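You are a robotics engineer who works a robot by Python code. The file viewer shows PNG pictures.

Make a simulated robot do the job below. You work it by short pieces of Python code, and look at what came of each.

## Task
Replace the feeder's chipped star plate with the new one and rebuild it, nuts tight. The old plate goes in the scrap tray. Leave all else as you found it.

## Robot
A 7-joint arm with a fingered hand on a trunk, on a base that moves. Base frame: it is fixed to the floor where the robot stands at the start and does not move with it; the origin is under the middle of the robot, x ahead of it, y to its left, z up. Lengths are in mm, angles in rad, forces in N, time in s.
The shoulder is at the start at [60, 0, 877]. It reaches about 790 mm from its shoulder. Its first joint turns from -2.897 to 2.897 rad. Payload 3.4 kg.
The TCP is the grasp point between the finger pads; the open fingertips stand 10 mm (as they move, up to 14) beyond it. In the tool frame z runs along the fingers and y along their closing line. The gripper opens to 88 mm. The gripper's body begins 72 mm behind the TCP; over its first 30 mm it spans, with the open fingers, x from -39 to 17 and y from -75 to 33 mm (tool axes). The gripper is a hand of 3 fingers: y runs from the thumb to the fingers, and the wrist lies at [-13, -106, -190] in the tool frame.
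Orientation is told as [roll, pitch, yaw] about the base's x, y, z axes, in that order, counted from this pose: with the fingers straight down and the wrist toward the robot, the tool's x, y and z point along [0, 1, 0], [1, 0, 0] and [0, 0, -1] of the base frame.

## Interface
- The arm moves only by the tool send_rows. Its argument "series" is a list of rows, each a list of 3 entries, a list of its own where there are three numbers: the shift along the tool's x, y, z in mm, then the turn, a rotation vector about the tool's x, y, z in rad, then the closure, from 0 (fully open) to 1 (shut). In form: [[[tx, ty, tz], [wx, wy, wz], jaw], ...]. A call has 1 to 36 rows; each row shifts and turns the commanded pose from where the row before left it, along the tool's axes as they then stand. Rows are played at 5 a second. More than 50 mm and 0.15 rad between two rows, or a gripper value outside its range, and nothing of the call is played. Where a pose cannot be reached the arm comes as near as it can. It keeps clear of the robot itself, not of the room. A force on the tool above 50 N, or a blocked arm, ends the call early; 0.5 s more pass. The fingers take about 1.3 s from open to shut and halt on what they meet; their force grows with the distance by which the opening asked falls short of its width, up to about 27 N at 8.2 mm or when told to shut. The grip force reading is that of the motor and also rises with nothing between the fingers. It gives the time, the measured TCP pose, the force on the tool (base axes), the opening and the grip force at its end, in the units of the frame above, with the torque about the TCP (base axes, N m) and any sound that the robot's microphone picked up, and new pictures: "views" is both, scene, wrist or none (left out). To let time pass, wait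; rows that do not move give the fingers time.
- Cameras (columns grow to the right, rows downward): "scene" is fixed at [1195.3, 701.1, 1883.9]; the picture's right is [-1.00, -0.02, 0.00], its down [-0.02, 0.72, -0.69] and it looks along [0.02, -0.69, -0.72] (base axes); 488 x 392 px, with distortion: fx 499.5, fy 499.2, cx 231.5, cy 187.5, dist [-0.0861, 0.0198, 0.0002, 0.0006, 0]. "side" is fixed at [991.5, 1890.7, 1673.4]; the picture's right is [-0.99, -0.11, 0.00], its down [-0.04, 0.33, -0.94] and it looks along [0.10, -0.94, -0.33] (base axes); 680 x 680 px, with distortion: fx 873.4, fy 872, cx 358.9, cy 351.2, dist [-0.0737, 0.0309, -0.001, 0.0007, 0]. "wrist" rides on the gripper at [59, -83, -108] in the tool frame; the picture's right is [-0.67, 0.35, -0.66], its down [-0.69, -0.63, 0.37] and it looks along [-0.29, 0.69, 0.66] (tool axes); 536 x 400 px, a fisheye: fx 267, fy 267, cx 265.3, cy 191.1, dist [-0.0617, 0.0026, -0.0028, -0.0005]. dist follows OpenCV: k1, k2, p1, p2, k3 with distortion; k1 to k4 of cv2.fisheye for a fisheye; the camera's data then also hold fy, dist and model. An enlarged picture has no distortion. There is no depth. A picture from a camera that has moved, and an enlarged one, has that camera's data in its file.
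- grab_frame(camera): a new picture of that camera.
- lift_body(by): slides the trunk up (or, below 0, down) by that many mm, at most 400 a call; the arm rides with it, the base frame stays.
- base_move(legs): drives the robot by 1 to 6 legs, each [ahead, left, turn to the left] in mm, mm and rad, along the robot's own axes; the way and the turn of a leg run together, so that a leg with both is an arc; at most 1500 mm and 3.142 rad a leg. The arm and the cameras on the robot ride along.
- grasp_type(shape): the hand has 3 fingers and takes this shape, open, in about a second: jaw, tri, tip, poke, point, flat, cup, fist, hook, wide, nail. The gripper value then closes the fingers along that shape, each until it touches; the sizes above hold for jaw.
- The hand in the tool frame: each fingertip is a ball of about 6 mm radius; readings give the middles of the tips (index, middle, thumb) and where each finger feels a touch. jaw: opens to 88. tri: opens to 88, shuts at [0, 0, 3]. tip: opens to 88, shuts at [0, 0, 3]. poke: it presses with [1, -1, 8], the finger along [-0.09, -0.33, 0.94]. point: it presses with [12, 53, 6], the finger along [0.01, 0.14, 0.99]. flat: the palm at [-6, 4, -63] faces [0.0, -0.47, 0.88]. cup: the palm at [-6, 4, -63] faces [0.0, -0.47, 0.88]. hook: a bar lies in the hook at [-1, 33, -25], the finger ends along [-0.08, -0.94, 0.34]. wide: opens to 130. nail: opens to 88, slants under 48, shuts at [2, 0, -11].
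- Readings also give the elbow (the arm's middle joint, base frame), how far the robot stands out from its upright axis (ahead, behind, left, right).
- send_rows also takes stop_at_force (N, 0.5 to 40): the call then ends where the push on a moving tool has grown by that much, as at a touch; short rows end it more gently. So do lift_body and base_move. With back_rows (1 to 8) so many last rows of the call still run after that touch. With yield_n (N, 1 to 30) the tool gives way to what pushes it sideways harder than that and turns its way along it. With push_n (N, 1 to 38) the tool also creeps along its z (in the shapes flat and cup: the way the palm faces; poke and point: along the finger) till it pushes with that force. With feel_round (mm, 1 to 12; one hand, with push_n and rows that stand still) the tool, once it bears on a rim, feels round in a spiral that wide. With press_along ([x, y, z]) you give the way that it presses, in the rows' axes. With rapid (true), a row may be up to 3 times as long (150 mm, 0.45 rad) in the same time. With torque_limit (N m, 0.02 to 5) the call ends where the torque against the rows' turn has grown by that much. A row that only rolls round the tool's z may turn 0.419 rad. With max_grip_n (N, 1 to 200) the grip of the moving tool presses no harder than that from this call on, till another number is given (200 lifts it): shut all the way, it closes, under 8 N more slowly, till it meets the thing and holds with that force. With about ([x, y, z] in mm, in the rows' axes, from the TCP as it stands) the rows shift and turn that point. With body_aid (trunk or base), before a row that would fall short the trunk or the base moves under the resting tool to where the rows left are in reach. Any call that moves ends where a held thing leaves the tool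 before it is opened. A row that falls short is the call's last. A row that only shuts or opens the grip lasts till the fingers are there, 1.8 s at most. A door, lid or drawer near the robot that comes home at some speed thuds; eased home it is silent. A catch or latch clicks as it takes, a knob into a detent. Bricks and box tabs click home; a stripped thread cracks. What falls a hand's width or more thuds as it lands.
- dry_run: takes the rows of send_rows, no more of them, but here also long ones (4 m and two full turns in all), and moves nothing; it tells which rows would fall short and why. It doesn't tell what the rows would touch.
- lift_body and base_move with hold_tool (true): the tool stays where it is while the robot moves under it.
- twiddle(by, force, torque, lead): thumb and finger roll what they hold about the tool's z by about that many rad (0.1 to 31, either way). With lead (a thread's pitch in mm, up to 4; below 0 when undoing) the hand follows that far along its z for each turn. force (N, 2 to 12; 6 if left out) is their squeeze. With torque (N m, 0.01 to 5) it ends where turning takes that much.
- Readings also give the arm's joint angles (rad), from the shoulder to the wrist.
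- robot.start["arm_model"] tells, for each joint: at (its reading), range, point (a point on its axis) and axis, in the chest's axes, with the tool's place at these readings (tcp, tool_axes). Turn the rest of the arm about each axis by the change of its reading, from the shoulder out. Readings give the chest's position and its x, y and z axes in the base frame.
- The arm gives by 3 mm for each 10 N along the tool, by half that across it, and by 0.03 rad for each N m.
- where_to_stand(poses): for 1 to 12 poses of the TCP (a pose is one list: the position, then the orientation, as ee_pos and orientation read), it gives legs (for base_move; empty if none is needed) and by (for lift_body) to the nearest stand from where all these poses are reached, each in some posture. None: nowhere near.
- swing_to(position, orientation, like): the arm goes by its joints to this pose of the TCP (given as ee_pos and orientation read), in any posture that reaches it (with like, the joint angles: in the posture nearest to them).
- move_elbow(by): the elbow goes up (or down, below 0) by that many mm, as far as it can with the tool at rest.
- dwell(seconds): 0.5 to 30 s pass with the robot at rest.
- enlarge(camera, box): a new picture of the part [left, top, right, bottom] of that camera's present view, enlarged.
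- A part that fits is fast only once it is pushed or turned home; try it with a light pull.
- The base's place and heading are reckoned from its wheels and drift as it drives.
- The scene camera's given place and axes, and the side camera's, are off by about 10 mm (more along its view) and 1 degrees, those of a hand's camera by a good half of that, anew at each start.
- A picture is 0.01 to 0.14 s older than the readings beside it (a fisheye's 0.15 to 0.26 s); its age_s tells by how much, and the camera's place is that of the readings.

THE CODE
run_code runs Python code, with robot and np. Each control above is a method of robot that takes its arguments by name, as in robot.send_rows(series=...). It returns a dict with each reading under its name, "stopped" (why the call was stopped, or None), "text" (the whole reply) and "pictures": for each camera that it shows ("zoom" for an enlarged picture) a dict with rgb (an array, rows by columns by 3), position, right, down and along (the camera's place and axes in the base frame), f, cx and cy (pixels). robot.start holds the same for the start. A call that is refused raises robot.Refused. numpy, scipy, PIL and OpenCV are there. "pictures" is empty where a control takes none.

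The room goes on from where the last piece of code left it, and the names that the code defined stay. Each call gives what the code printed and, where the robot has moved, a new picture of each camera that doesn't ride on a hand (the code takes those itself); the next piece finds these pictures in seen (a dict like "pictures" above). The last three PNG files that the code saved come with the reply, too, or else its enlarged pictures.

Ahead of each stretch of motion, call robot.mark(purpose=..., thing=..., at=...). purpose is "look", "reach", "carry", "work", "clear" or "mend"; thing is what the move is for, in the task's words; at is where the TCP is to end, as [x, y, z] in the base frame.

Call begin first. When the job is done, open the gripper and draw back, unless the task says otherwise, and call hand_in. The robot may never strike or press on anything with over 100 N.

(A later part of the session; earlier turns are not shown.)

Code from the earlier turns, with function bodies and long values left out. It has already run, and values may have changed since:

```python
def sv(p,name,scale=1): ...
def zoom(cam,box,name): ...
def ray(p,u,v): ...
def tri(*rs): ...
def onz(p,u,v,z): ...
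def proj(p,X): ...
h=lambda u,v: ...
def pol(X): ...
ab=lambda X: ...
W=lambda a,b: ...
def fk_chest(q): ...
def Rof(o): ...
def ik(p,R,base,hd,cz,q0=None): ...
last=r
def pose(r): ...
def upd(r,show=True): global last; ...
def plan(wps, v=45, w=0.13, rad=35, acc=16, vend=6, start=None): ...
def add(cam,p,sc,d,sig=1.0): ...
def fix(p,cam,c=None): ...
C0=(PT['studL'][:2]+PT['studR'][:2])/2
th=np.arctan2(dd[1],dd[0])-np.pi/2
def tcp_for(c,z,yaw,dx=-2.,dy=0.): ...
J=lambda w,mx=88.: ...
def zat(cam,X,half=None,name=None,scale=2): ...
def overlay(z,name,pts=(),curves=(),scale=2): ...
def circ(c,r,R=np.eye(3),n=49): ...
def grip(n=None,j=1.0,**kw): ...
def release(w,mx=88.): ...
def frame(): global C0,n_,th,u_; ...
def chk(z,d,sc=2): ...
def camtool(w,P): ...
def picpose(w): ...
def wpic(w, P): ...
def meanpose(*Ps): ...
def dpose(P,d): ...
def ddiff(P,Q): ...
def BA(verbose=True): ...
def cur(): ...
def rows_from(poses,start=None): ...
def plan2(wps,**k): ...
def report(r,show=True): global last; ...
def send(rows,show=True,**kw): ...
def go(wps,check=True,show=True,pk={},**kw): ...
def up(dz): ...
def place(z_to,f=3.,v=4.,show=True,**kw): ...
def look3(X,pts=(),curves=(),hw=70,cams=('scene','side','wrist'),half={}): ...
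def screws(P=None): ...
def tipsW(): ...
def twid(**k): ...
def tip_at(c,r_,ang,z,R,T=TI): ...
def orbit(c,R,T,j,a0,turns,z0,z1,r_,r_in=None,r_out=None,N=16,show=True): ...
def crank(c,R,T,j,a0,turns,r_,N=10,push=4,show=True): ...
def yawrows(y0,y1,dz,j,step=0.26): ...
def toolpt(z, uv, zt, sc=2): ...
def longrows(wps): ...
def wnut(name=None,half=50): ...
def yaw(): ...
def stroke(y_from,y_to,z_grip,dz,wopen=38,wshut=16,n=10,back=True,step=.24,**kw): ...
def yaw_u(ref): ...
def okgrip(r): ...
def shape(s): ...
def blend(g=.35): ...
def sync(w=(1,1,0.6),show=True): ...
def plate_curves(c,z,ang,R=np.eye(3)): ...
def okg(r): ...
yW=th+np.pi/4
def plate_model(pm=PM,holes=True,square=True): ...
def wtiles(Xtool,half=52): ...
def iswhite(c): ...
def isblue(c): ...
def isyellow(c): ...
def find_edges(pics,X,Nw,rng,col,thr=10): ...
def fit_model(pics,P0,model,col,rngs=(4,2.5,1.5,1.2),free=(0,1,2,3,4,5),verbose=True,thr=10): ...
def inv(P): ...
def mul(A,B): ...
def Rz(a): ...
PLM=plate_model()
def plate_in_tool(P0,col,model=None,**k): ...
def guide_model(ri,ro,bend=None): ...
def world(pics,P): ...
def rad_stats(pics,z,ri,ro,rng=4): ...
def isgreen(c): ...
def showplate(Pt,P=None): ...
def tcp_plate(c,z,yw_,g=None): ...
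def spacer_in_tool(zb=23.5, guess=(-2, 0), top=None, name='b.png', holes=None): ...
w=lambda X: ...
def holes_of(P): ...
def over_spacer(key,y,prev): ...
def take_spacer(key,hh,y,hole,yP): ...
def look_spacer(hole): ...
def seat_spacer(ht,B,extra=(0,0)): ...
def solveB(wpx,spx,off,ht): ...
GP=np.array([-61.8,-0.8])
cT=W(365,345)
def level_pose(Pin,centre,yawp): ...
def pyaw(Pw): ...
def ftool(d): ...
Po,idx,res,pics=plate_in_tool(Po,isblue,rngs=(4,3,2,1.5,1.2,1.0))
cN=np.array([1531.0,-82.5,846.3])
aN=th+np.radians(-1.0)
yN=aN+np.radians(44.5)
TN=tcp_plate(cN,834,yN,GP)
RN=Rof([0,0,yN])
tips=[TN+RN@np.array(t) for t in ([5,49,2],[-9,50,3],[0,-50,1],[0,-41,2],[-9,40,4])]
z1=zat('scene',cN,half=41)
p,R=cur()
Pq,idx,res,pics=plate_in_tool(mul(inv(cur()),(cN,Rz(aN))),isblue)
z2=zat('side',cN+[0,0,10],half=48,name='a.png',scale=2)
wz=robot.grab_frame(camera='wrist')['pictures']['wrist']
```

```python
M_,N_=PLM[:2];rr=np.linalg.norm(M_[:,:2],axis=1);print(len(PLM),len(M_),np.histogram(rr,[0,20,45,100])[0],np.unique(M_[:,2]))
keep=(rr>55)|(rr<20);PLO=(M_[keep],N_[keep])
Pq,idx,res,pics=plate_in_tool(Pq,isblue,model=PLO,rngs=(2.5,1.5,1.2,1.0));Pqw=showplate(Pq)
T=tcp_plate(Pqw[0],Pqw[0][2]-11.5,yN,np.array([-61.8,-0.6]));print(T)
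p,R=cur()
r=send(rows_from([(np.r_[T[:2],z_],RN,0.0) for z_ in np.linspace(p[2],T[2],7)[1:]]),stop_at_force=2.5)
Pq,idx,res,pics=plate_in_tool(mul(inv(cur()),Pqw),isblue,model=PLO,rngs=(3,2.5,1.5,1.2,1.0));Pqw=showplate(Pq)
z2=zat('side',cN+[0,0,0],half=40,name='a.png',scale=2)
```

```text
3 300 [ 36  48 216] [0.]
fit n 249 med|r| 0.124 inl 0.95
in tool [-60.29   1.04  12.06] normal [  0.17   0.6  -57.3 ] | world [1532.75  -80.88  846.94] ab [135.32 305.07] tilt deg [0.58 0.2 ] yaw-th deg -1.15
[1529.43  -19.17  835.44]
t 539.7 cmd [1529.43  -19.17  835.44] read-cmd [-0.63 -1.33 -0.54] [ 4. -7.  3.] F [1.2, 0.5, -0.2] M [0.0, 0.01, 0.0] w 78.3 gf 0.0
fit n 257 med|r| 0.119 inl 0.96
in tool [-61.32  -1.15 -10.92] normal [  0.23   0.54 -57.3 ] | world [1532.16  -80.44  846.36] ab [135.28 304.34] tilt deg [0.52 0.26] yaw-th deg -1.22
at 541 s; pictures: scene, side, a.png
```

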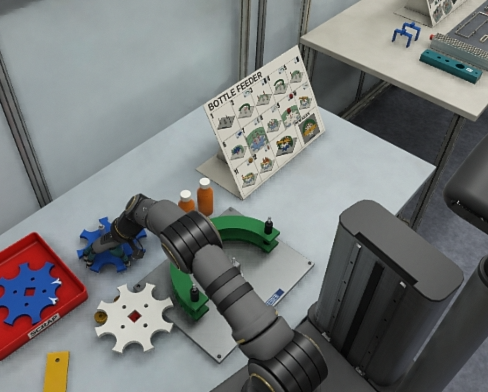

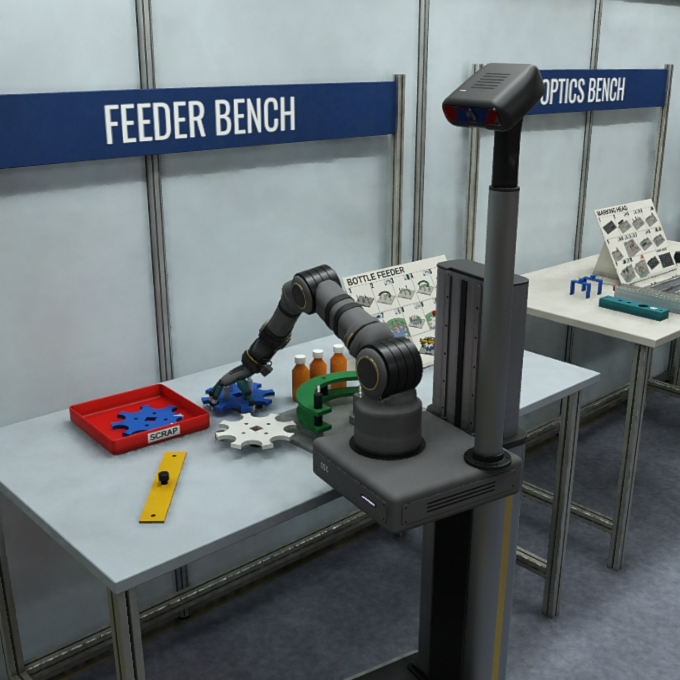

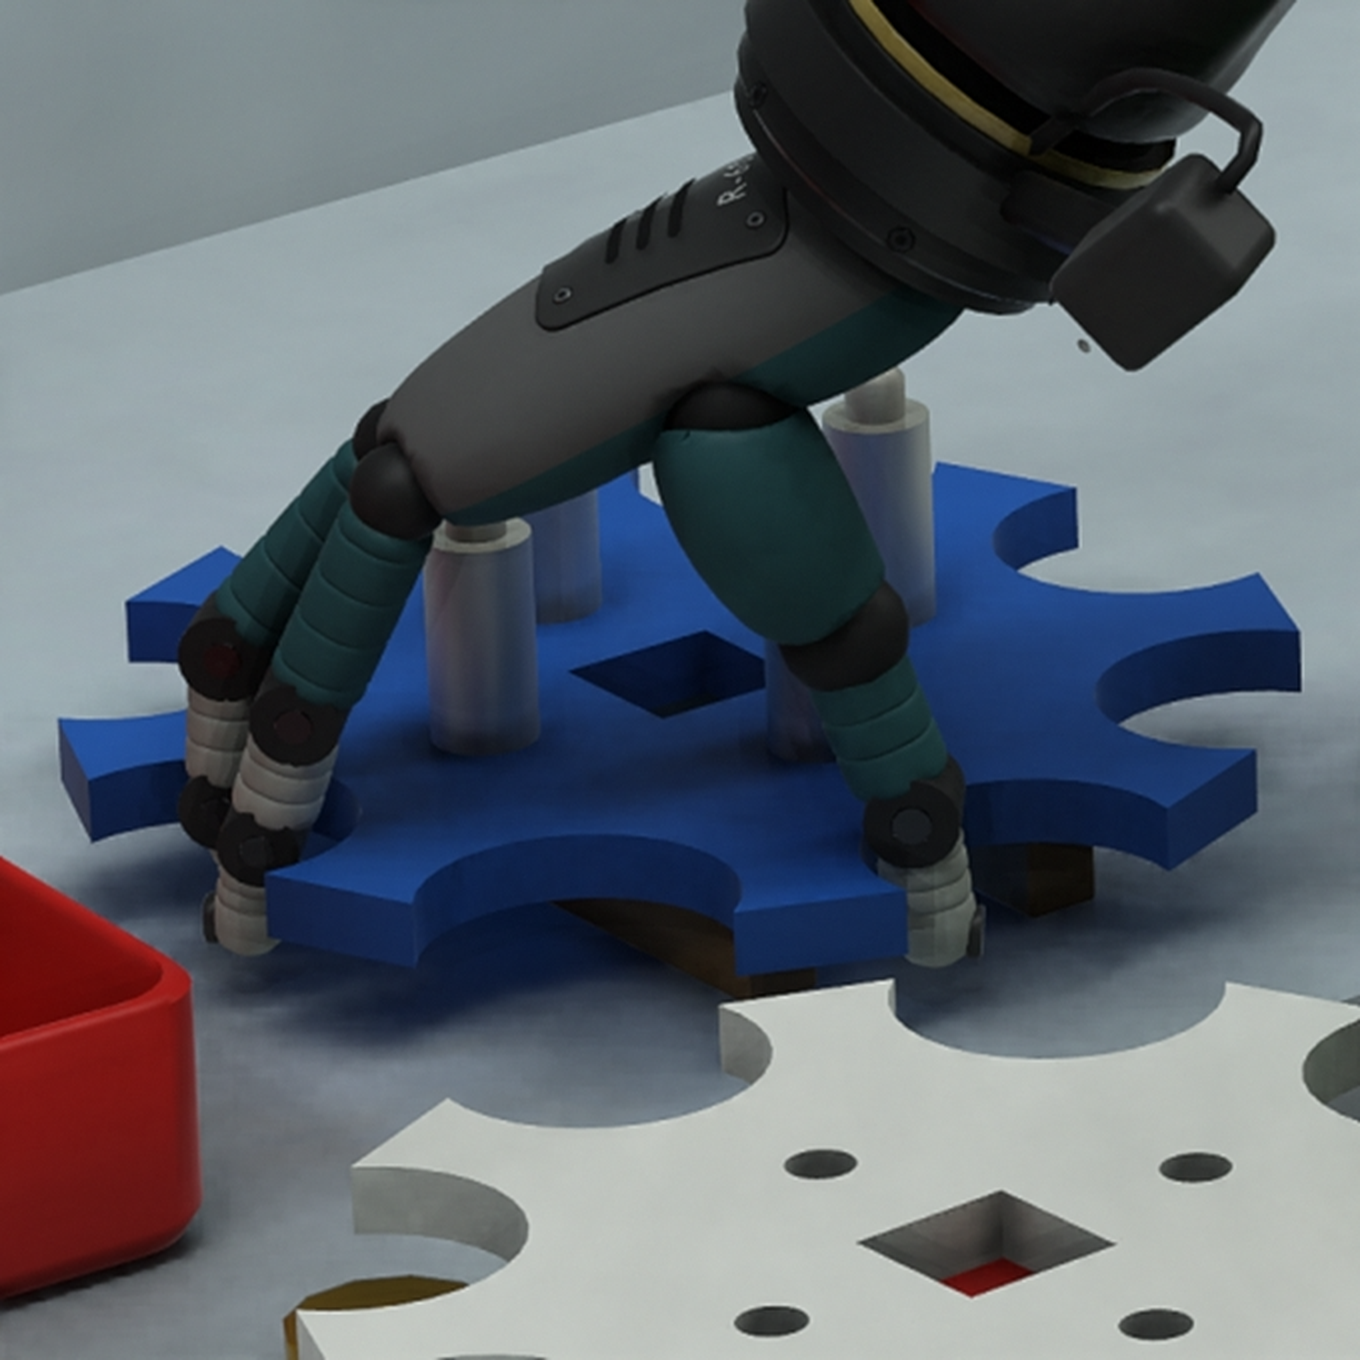

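```python
r=send([[[0.4,-0.4,1.4],[0,0,0],0.0]],False)
r=grip(200)
robot.mark(purpose='carry',thing='new star plate',at=[float(x) for x in tcp_plate(C0,851.2,yW,GP)])
r=send([[[0,0,0],[0,0,0],1.0]]*2+[[[0,0,-dz],[0,0,0],1.0] for dz in (1.5,2.5,3,3)]+[[[0,0,0],[0,0,0],1.0]]*3);ftool(r)
Pq,idx,res,pics=plate_in_tool(Pq,isblue,model=PLO,rngs=(5,4,3,2,1.5,1.2,1.0));Pqw=showplate(Pq)
z2=zat('side',cN+[0,0,10],half=40,name='a.png',scale=2)
```

```text
t 544.9 cmd [1529.01  -18.79  834.04] read-cmd [-0.81 -1.11 -0.84] [ 2. -5.  2.] F [-0.8, -0.3, 2.1] M [0.01, 0.06, -0.01] w 74.9 gf 27.2
    mean force: [-0.33, 0.0, 0.48] | touch: [[7.8, 38.0, -12.1], [-11.2, 39.5, -2.5], [1.6, -37.6, -12.8]]
   tips [[4.7, 43.0, 3.5], [-9.6, 41.3, 2.8], [0.1, -46.7, 2.2]]
t 547.2 cmd [1529.01  -18.79  844.04] read-cmd [ 0.09  0.09 -2.44] [ 2. -7.  3.] F [-0.1, 0.4, -2.5] M [0.15, -0.02, 0.01] w 70.4 gf 26.7
    mean force: [-0.19, 0.04, -2.3] | touch: [[7.3, 38.1, -11.8], [-9.5, 40.2, -1.0], [0.8, -37.6, -9.6]]
   F(tool-level x,y,z) [ 0.05 -0.19  2.3 ] M [-0.03  0.15 -0.01]
fit n 264 med|r| 0.127 inl 0.94
in tool [-61.09   0.14  -7.67] normal [ -3.69  -0.02 -57.18] | world [1533.02  -79.75  851.71] ab [136.36 304.55] tilt deg [ 0.21 -3.68] yaw-th deg -2.25
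at 547 s; pictures: scene, side, a.png
```

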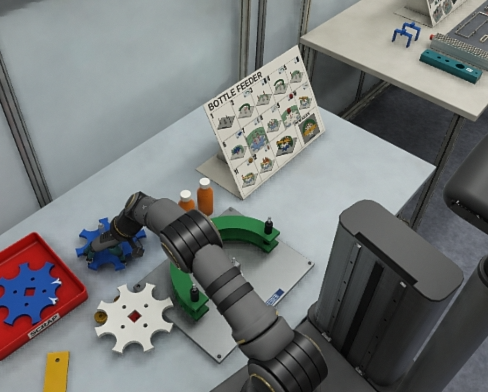

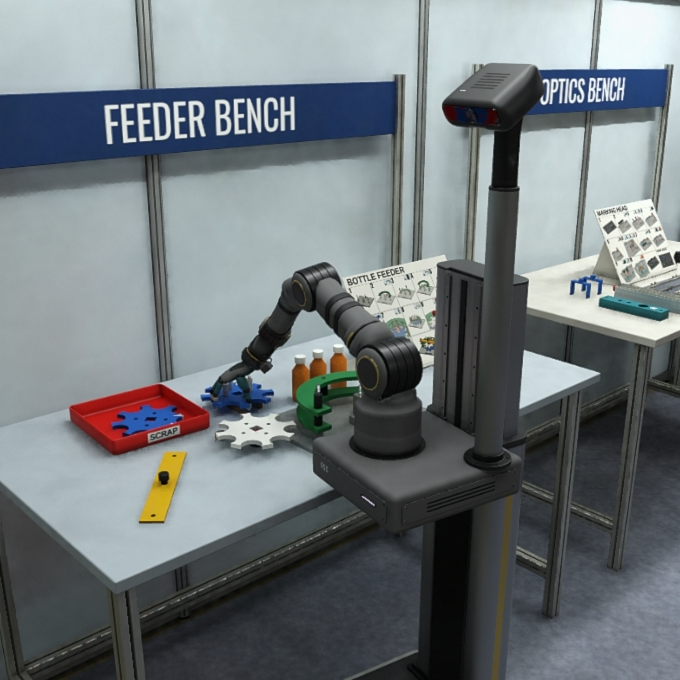

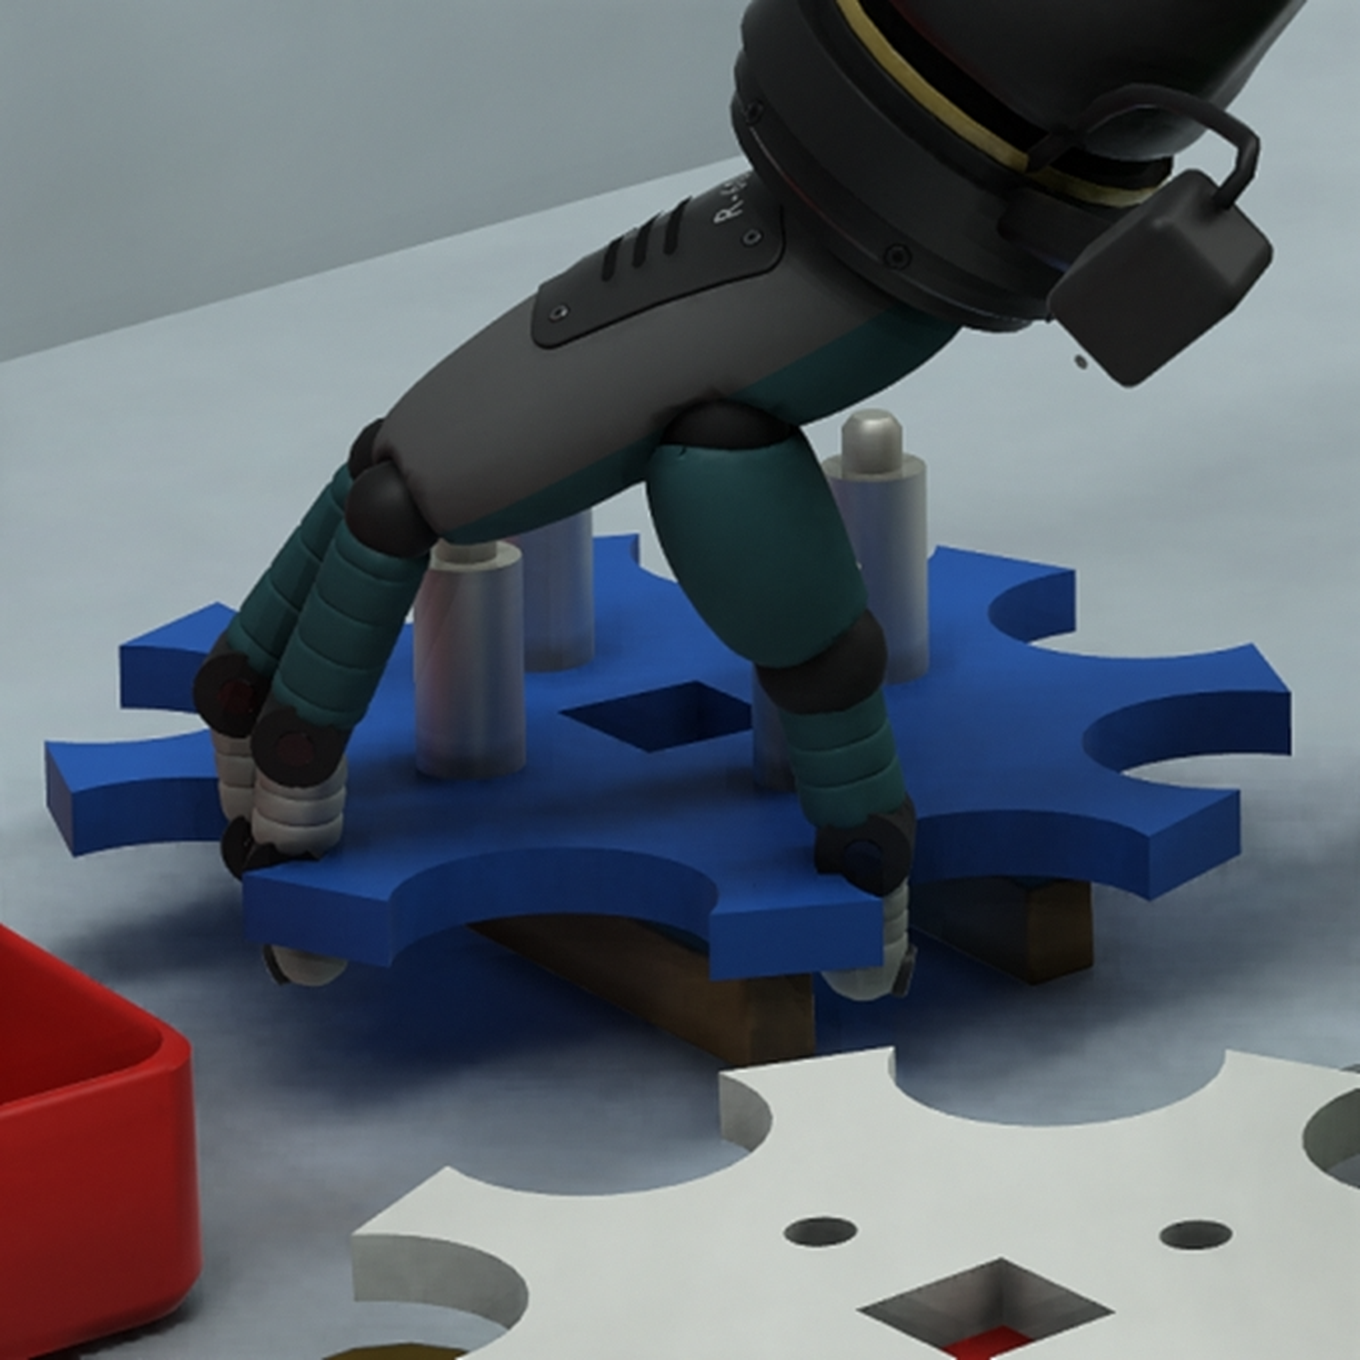

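```python
Pd=level_pose(Pq,Pqw[0]+[0,0,22],pyaw(Pqw))
r=go([(Pd[0],Pd[1],1.0)],pk=dict(v=6))
Pq1,idx,res,pics=plate_in_tool(Pq,isblue,model=PLO,rngs=(4,3,2,1.5,1.2,1.0));Pqw=showplate(Pq1)
d=robot.dwell(seconds=0.6);report(d)
Pq,idx,res,pics=plate_in_tool(Pq1,isblue,model=PLO,rngs=(2,1.5,1.2,1.0));Pqw=showplate(Pq)
z2=zat('side',cN+[0,0,25],half=40,name='a.png',scale=1)
```

```text
t 548.5 cmd [1528.98  -19.42  862.12] read-cmd [-0.58 -0.68 -1.42] [ 4. -8. -0.] F [-0.8, 0.0, -1.6] M [0.15, -0.01, -0.01] w 70.4 gf 27.0
    touch: [[6.6, 38.0, -13.0], [-10.1, 39.6, -2.4], [0.9, -37.4, -8.9]]
fit n 176 med|r| 0.103 inl 0.94
in tool [-61.36   0.16  -7.58] normal [ -3.77  -0.02 -57.18] | world [1533.06  -80.02  873.64] ab [136.18 304.75] tilt deg [ 0.01 -0.08] yaw-th deg -1.89
t 549.1 cmd [1528.98  -19.42  862.12] read-cmd [-0.58 -0.88 -1.42] [ 4. -8. -0.] F [0.2, 0.2, -2.3] M [0.14, -0.02, 0.0] w 70.4 gf 26.7
    mean force: [-0.04, 0.07, -2.48] | touch: [[5.7, 37.7, -13.1], [-10.4, 39.3, -1.4], [1.2, -37.5, -9.0]]
fit n 174 med|r| 0.098 inl 0.91
in tool [-61.33  -0.34  -7.88] normal [ -3.42  -0.01 -57.2 ] | world [1532.55  -80.01  873.94] ab [135.86 304.36] tilt deg [-0.    0.27] yaw-th deg -2.41
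at 549 s; pictures: scene, side, a.png
```

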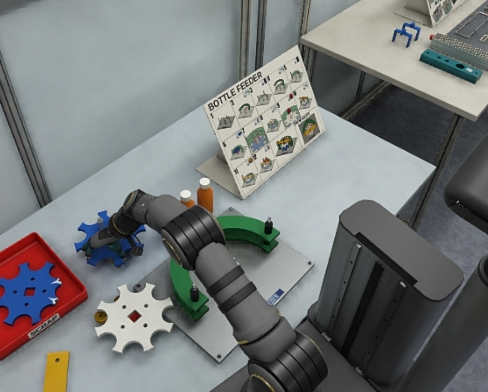

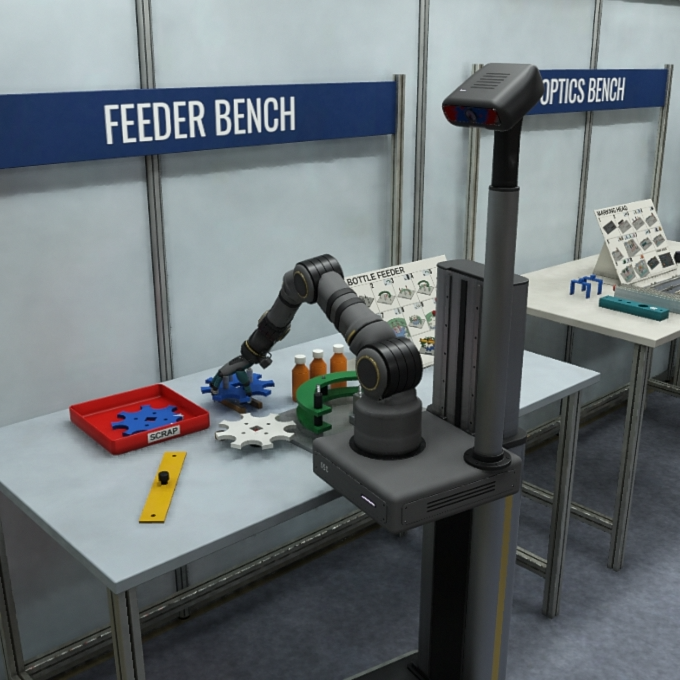

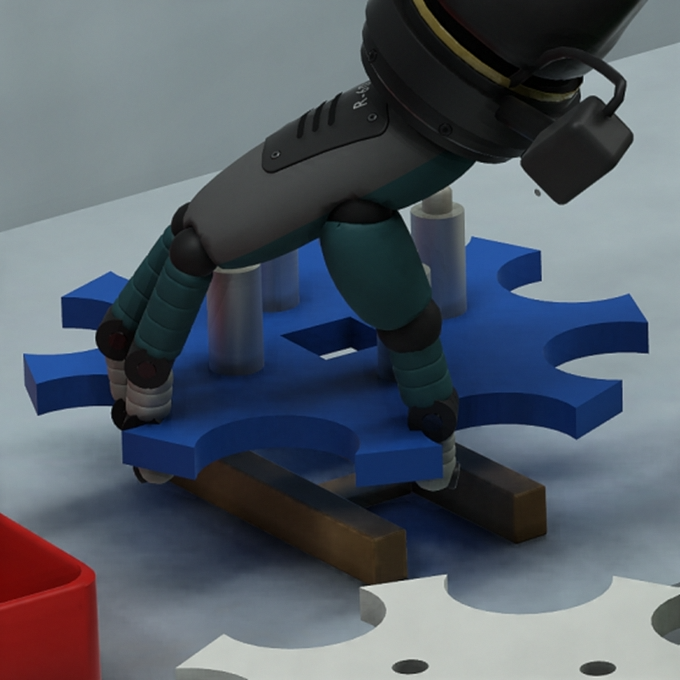

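```python
Pa=level_pose(Pq,np.r_[Pqw[0][:2],992],pyaw(Pqw));Pb_=level_pose(Pq,np.r_[C0[:2],992],th);Pc=level_pose(Pq,np.r_[C0[:2],921],th)
r=go([(Pa[0],Pa[1],1.0),(Pb_[0],Pb_[1],1.0),(Pc[0],Pc[1],1.0)],pk=dict(v=24,rad=20,acc=8,vend=4))
print(last['joint angles'])
Pq,idx,res,pics=plate_in_tool(Pq,isblue,model=PLO,rngs=(4,3,2,1.5,1.2,1.0));Pqw=showplate(Pq)
wz=robot.grab_frame(camera='wrist')['pictures']['wrist'];sv(wz,'b.png',2)
z1=zat('scene',np.r_[C0[:2],910],half=41,name='a.png');z2=zat('side',np.r_[C0[:2],910],half=45,name='c.png',scale=1)
```

```text
t 554.6 cmd [1205.74   71.27  909.48] read-cmd [-2.04 -2.87 -1.98] [ 2. -3.  8.] F [0.2, 0.2, -1.9] M [0.1, 0.0, -0.01] w 70.4 gf 27.3
    touch: [[7.3, 37.7, -13.5], [-10.3, 38.4, -1.7], [0.8, -37.3, -8.5]]
[1.82, 0.319, -0.518, 2.302, -2.093, -0.977, 0.578]
fit n 182 med|r| 0.133 inl 0.94
in tool [-61.5   -0.3   -7.86] normal [ -3.55  -0.26 -57.19] | world [1211.91   10.66  920.99] ab [-0.09  0.14] tilt deg [-0.24 -0.16] yaw-th deg 0.24
at 555 s; pictures: scene, side, b.png, a.png, c.png
```

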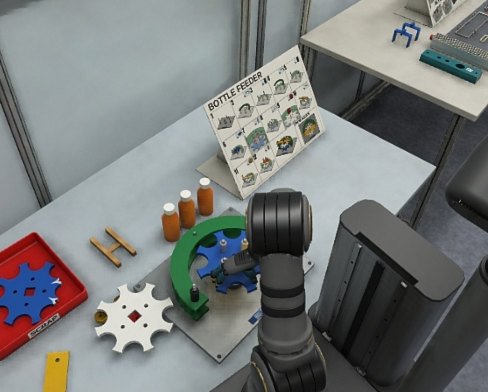

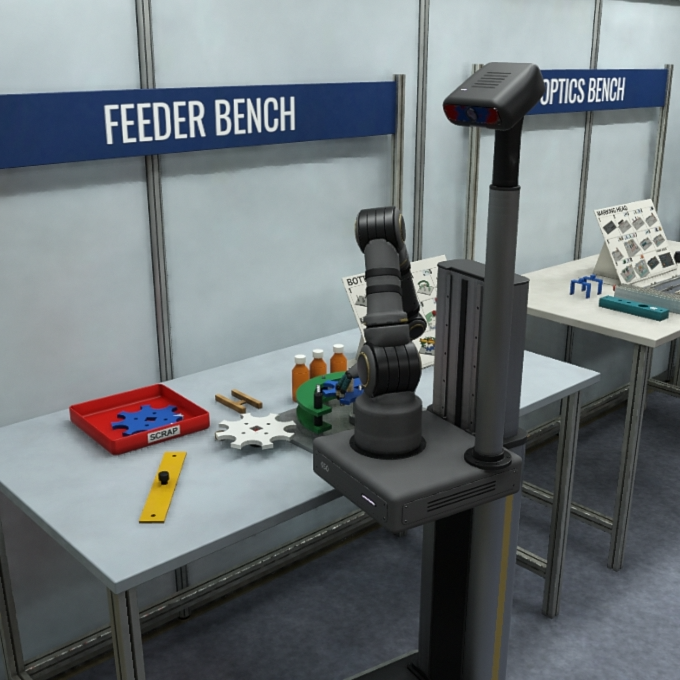

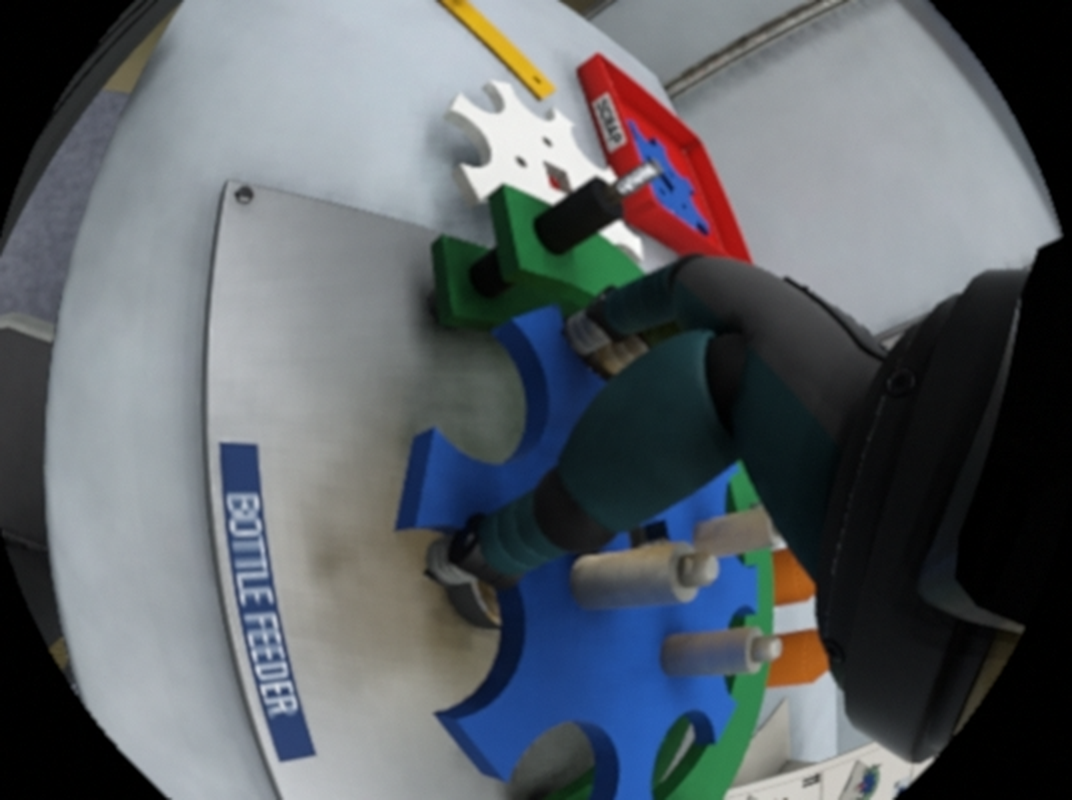

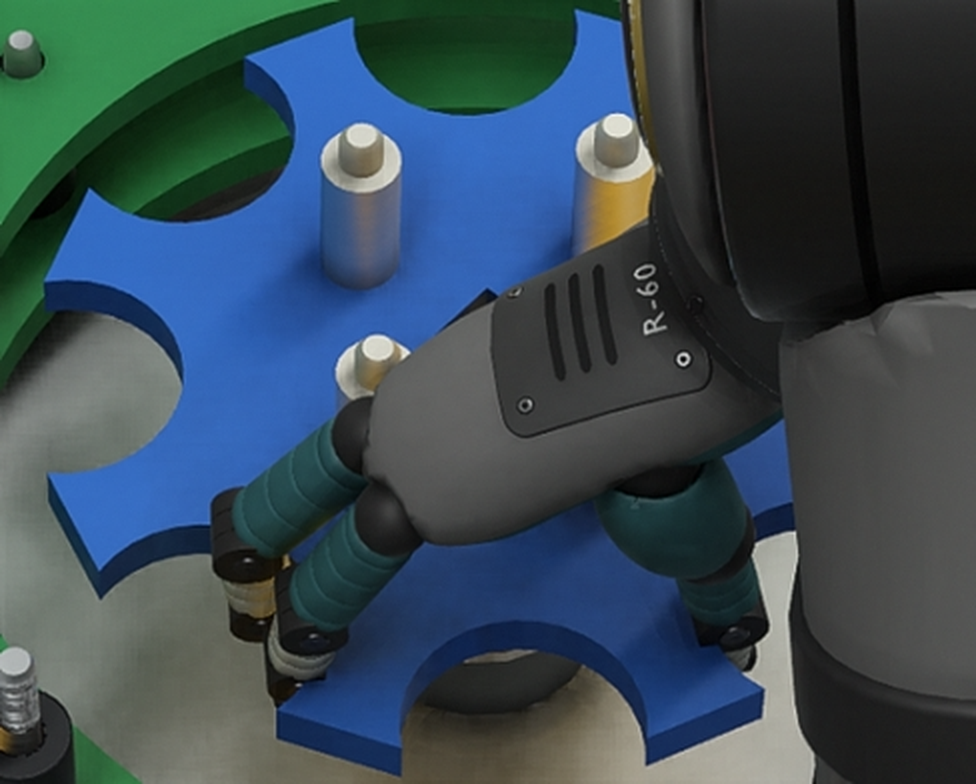

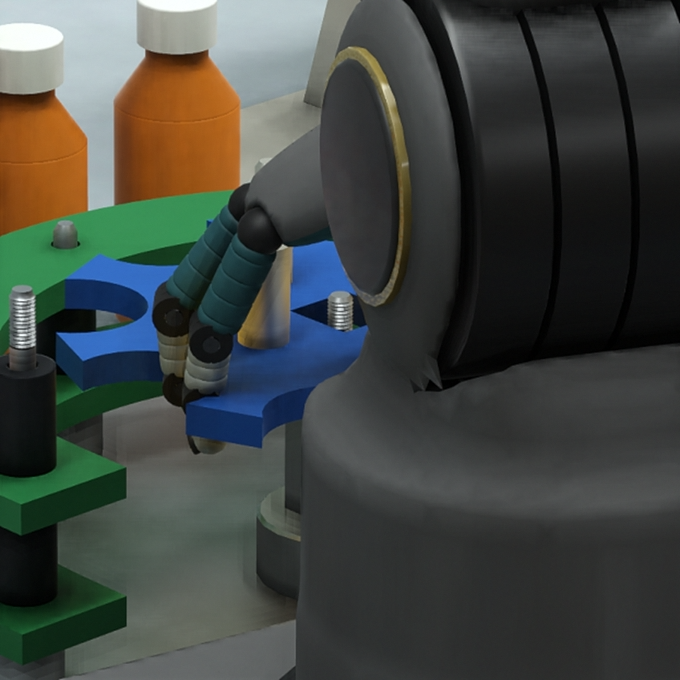

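```python
def plate_fixed(Pw0,col,model,free=(0,1,2,5),names=('a.png','c.png'),pins=True):
    c=Pw0[0];zs=[zat('scene',c+[0,-10,0],half=41),zat('scene',c+[30,30,0],half=41),zat('side',c+[35,20,0],half=30)]
    ps=[fix(z,z['cam']) for z in zs]
    P,idx,res=fit_model(ps,Pw0,model,col,rngs=(5,4,3,2,1.5,1.2),free=free)
    print('fixed cams: centre',P[0],'ab',ab(P[0]),'dC0',P[0][:2]-C0[:2],'yaw-th',round(np.degrees(pyaw(P)-th),2))
    cs=plate_curves(P[0][:2],P[0][2],pyaw(P));pts=[q+[0,0,40] for q in holes_of(P)] if pins else []
    overlay(zs[0],names[0],pts+[np.r_[C0[:2],925.5]],cs);overlay(zs[2],names[1],pts+[np.r_[C0[:2],925.5]],cs)
    return P
Pf=plate_fixed(Pqw,isblue,PLO)
Pm=meanpose(pose(last),picpose(robot.grab_frame(camera='wrist')['pictures']['wrist']));print('by readings',mul(Pm,Pq)[0])
```

```text
fit n 308 med|r| 0.17 inl 0.77
fixed cams: centre [1210.21    8.51  919.73] ab [-2.84  0.22] dC0 [-1.65 -2.32] yaw-th 0.56
by readings [1210.57    8.42  919.59]
at 555 s; pictures: a.png, c.png
```

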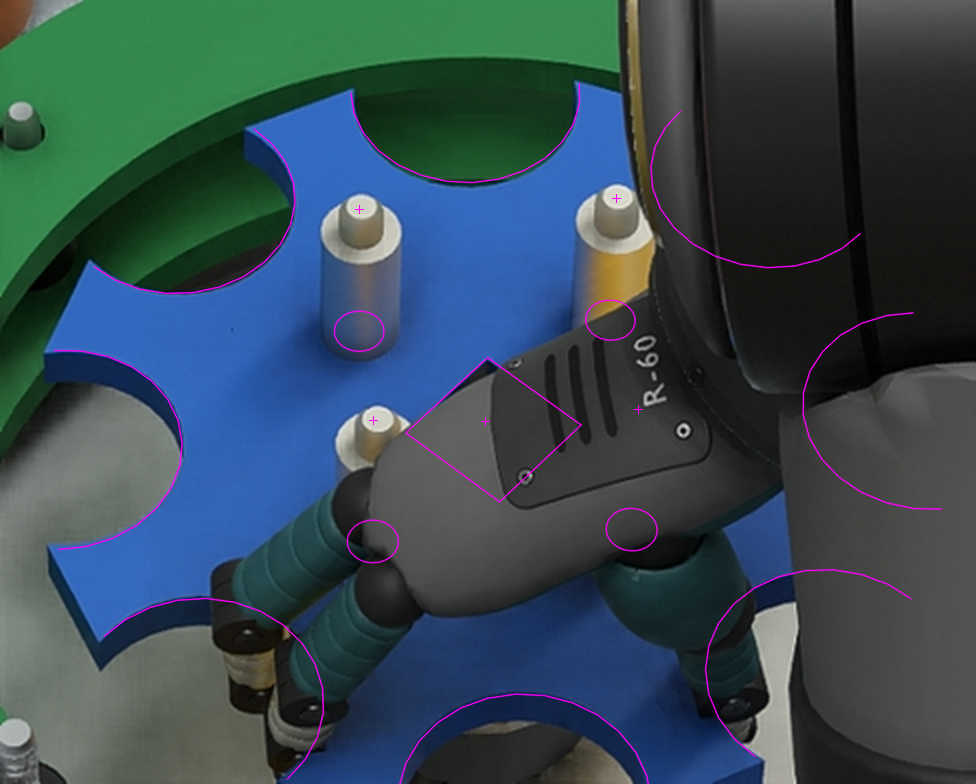

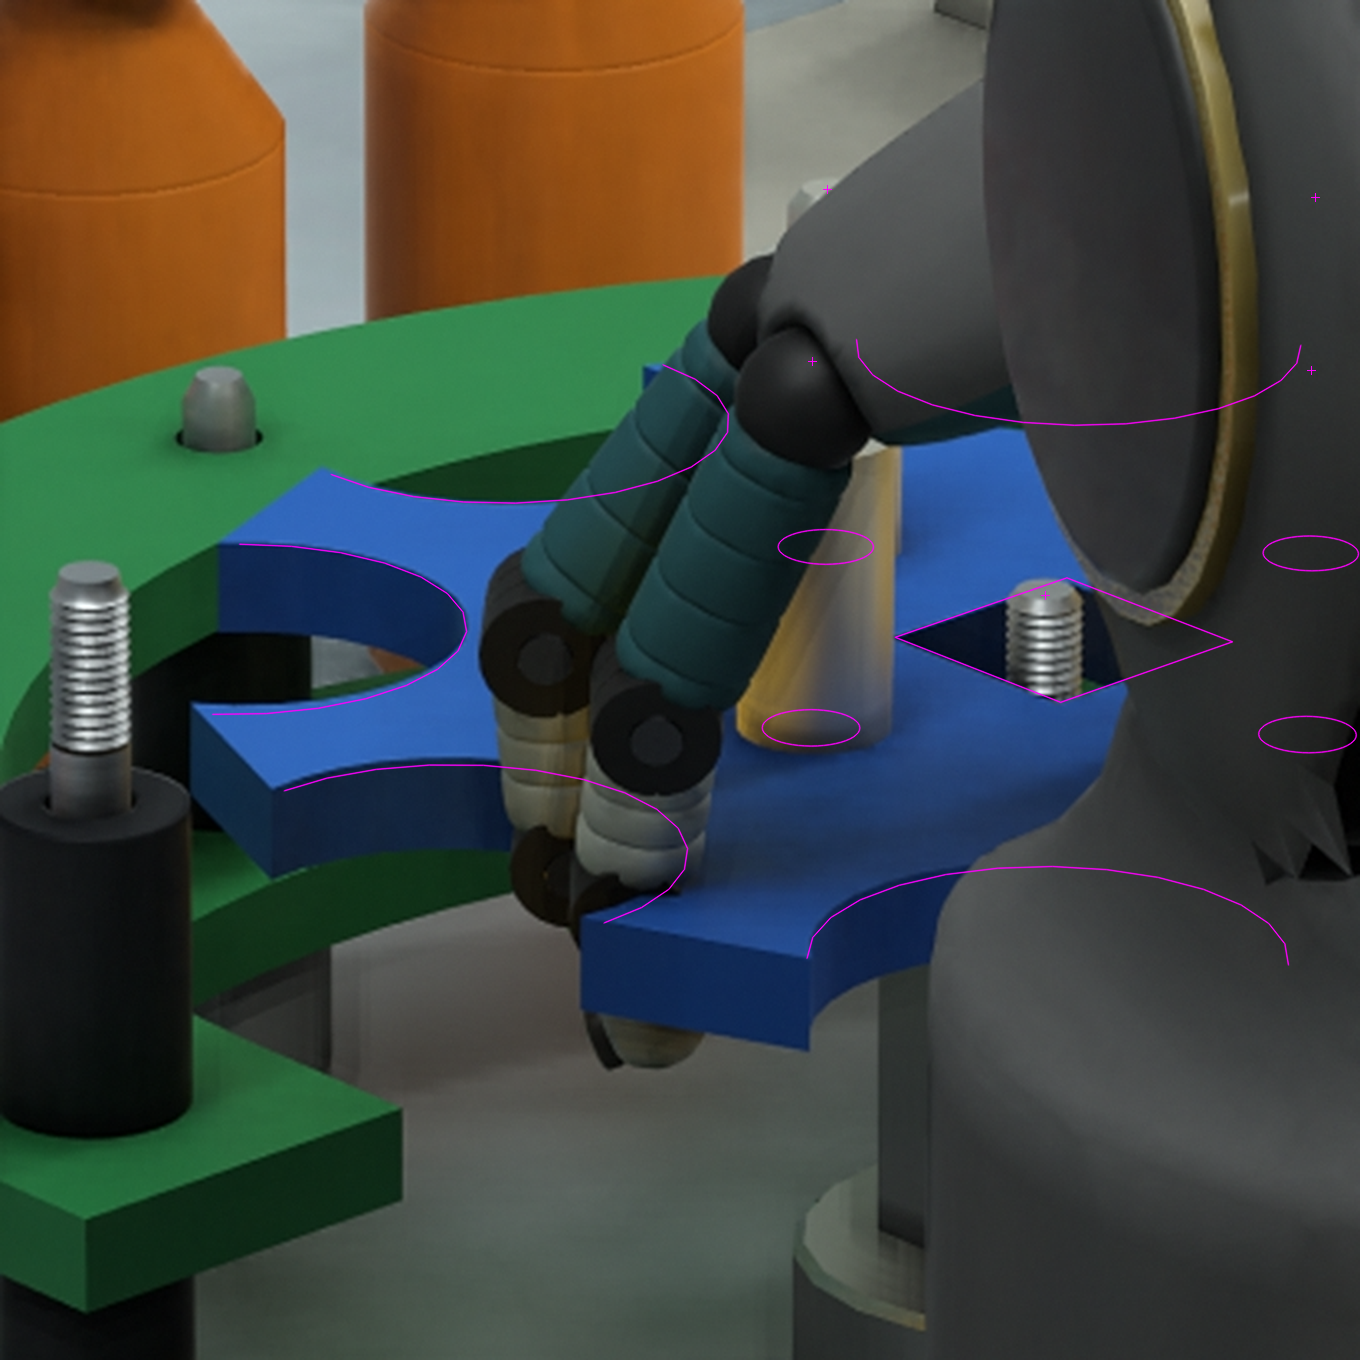

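```python
def shift_plate(Pin,d,dyaw=0.):
    Pw=mul(cur(),Pin);return mul((Pw[0]+np.array(d,float),Rz(dyaw)@Pw[1]),inv(Pin))
d=np.r_[C0[:2]-Pf[0][:2],0]
ps=[shift_plate(Pq,d+[0,0,-dz],np.radians(-0.25)) for dz in (1,3.5,6,8.5,11,13.5,16)]
r=send(rows_from([(a,b,1.0) for a,b in ps]+[(ps[-1][0],ps[-1][1],1.0)]*2),stop_at_force=1.8)
if 'mean force' in r: ftool(r)
Pq,idx,res,pics=plate_in_tool(Pq,isblue,model=PLO,rngs=(4,3,2,1.5,1.2,1.0));Pqw=showplate(Pq)
Pf=plate_fixed((Pqw[0]+[-1.6,-2.3,-1.3],Pqw[1]),isblue,PLO)
```

```text
t 556.5 cmd [1207.65   73.61  893.48] read-cmd [-0.25 -2.41 -0.58] [-4. -3.  3.] F [0.7, 0.6, -1.9] M [0.13, 0.06, 0.01] w 70.4 gf 27.7
    mean force: [0.3, -0.56, -2.14] | touch: [[7.2, 38.3, -12.6], [-10.9, 38.3, -1.3], [1.7, -37.0, -8.9]]
   F(tool-level x,y,z) [-0.59  0.24  2.14] M [ 0.05  0.14 -0.01]
fit n 180 med|r| 0.108 inl 0.95
in tool [-61.44  -0.35  -7.75] normal [ -3.67  -0.24 -57.18] | world [1213.51   13.02  904.88] ab [ 2.74 -0.15] tilt deg [-0.2  -0.28] yaw-th deg -0.05
fit n 322 med|r| 0.156 inl 0.82
fixed cams: centre [1211.95   10.58  903.76] ab [-0.13  0.23] dC0 [ 0.09 -0.24] yaw-th -0.02
at 557 s; pictures: scene, side, a.png, c.png
```

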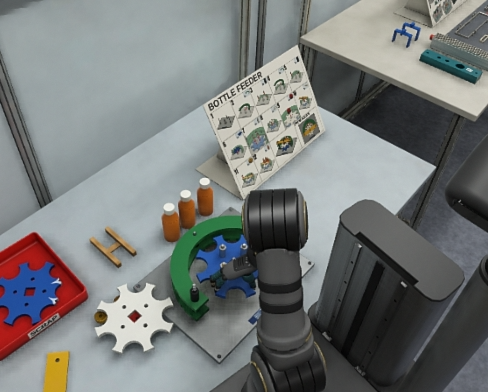

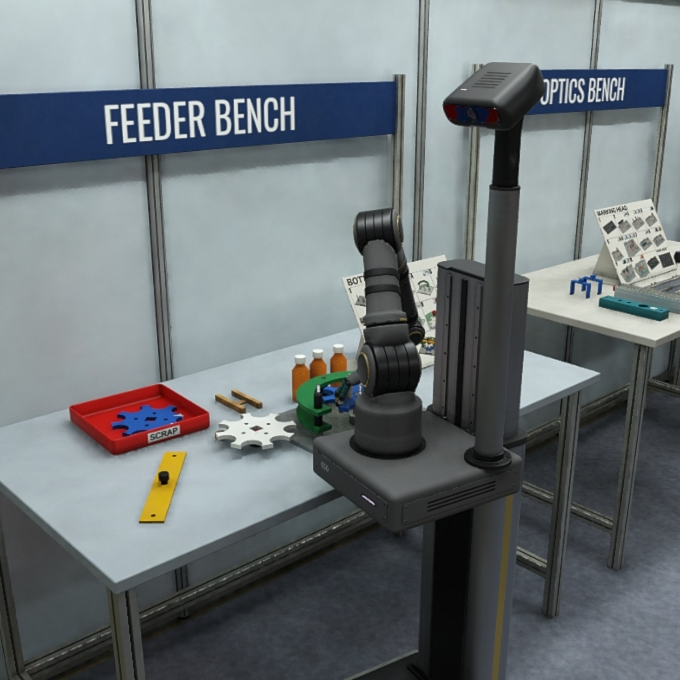

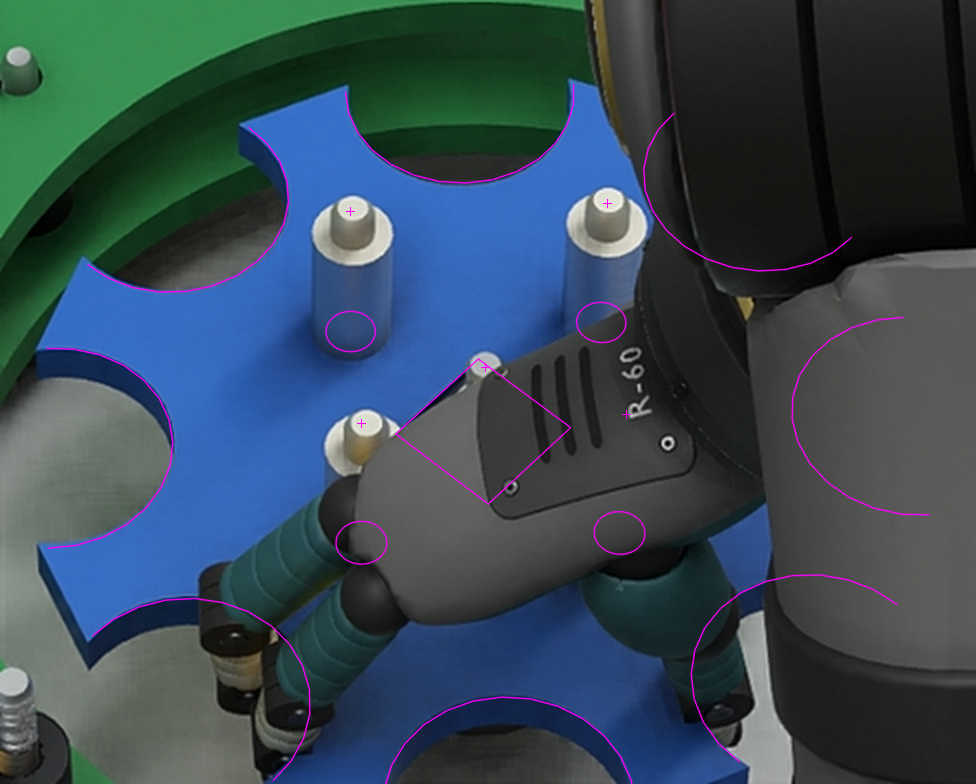

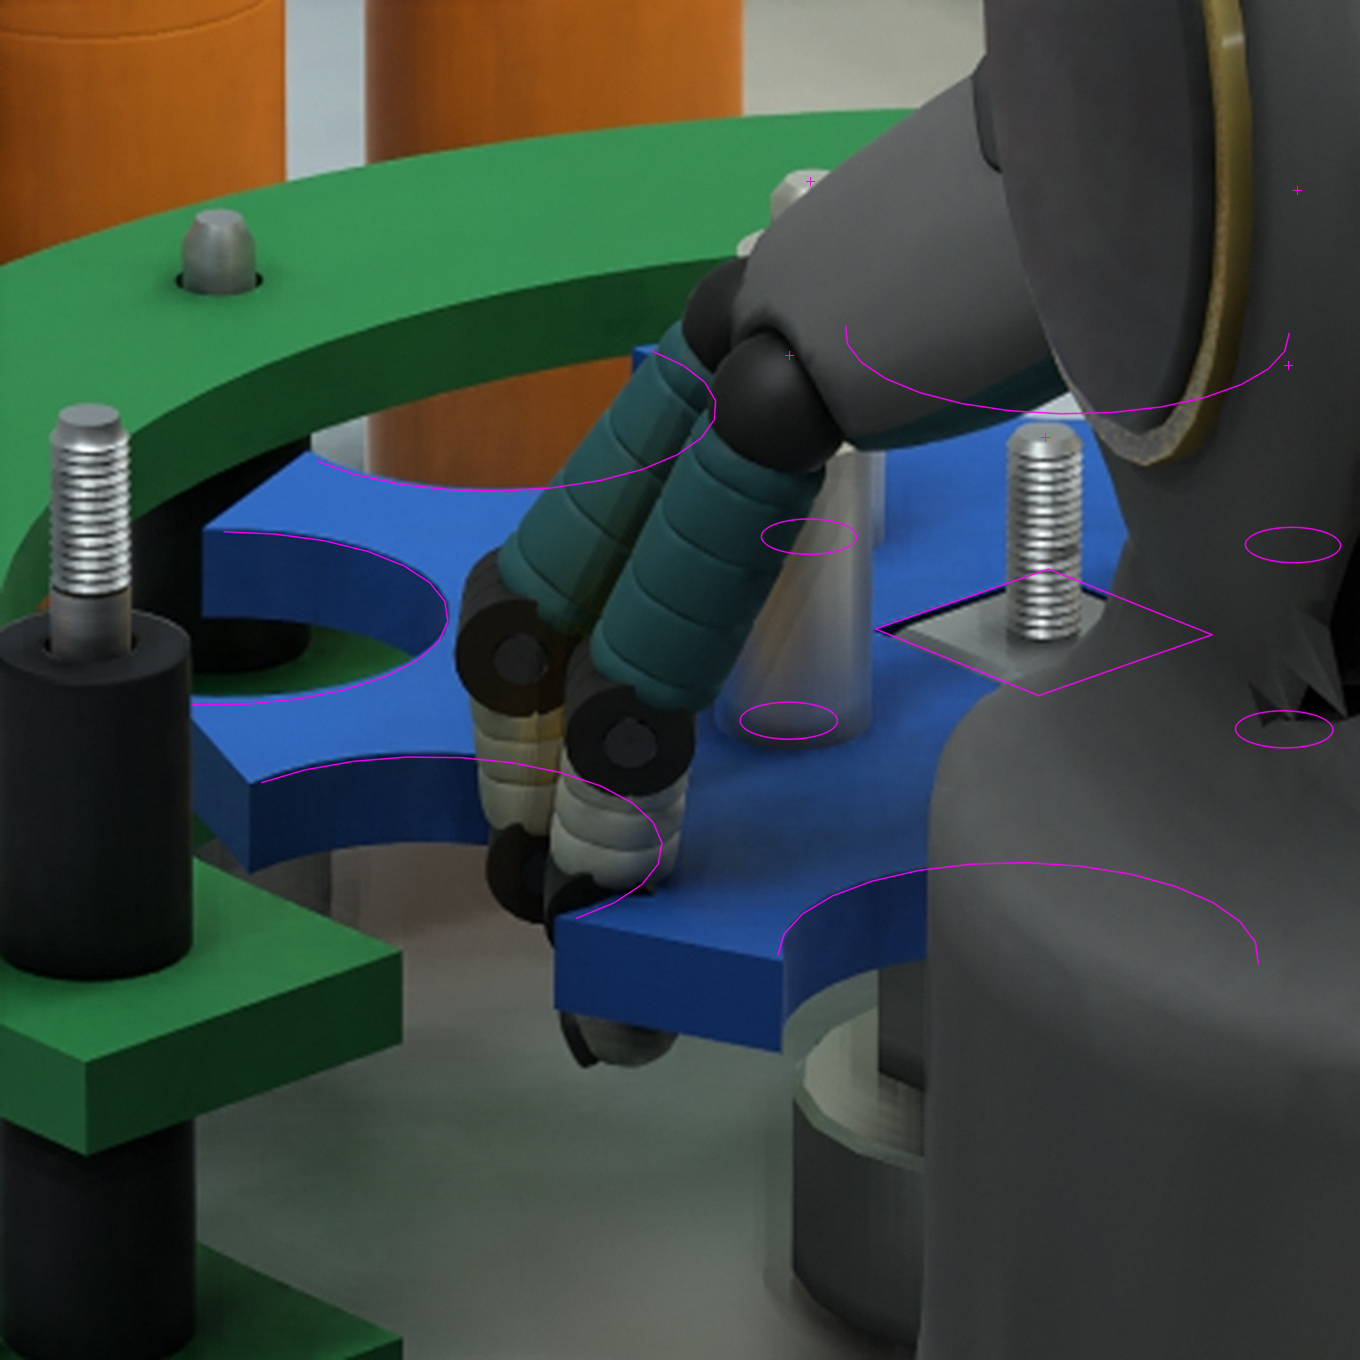

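```python
p,R=cur()
r=send(rows_from([(p+[0,0,-dz],R,1.0) for dz in (3,7,11.5,16,20.5,25,29.5,33.5,37,39.5,41.2)]+[(p+[0,0,-41.2],R,1.0)]*2),stop_at_force=2.6)
if 'mean force' in r: ftool(r)
Pq,idx,res,pics=plate_in_tool(Pq,isblue,model=PLO,rngs=(4,3,2,1.5,1.2,1.0));Pqw=showplate(Pq)
Pf=plate_fixed((Pqw[0]+[-1.6,-2.3,-1.1],Pqw[1]),isblue,PLO)
```

```text
t 559.6 cmd [1207.65   73.61  852.28] read-cmd [-0.95 -2.61 -0.48] [ 1. -4. -0.] F [-2.2, -2.2, -0.6] M [0.11, 0.0, -0.08] w 70.0 gf 27.0
    mean force: [-1.81, -1.78, -0.55] | touch: [[6.4, 38.2, -12.4], [-10.8, 38.7, -2.5], [1.9, -38.4, -8.2]] | stopped in row 13: the force on the tool changed by as much as was asked; the commanded pose now lies on the row's line, as far along as the tool got
   F(tool-level x,y,z) [-1.59 -1.98  0.55] M [-0.01  0.11  0.08]
fit n 172 med|r| 0.11 inl 0.95
in tool [-61.49  -0.61  -9.84] normal [ -1.75  -0.29 -57.27] | world [1213.25   13.07  865.77] ab [ 2.62 -0.38] tilt deg [-0.45  1.63] yaw-th deg -0.1
fit n 293 med|r| 0.163 inl 0.77
fixed cams: centre [1211.92   11.19  865.03] ab [ 0.31 -0.19] dC0 [0.05 0.36] yaw-th -0.05
at 560 s; pictures: scene, side, a.png, c.png
```

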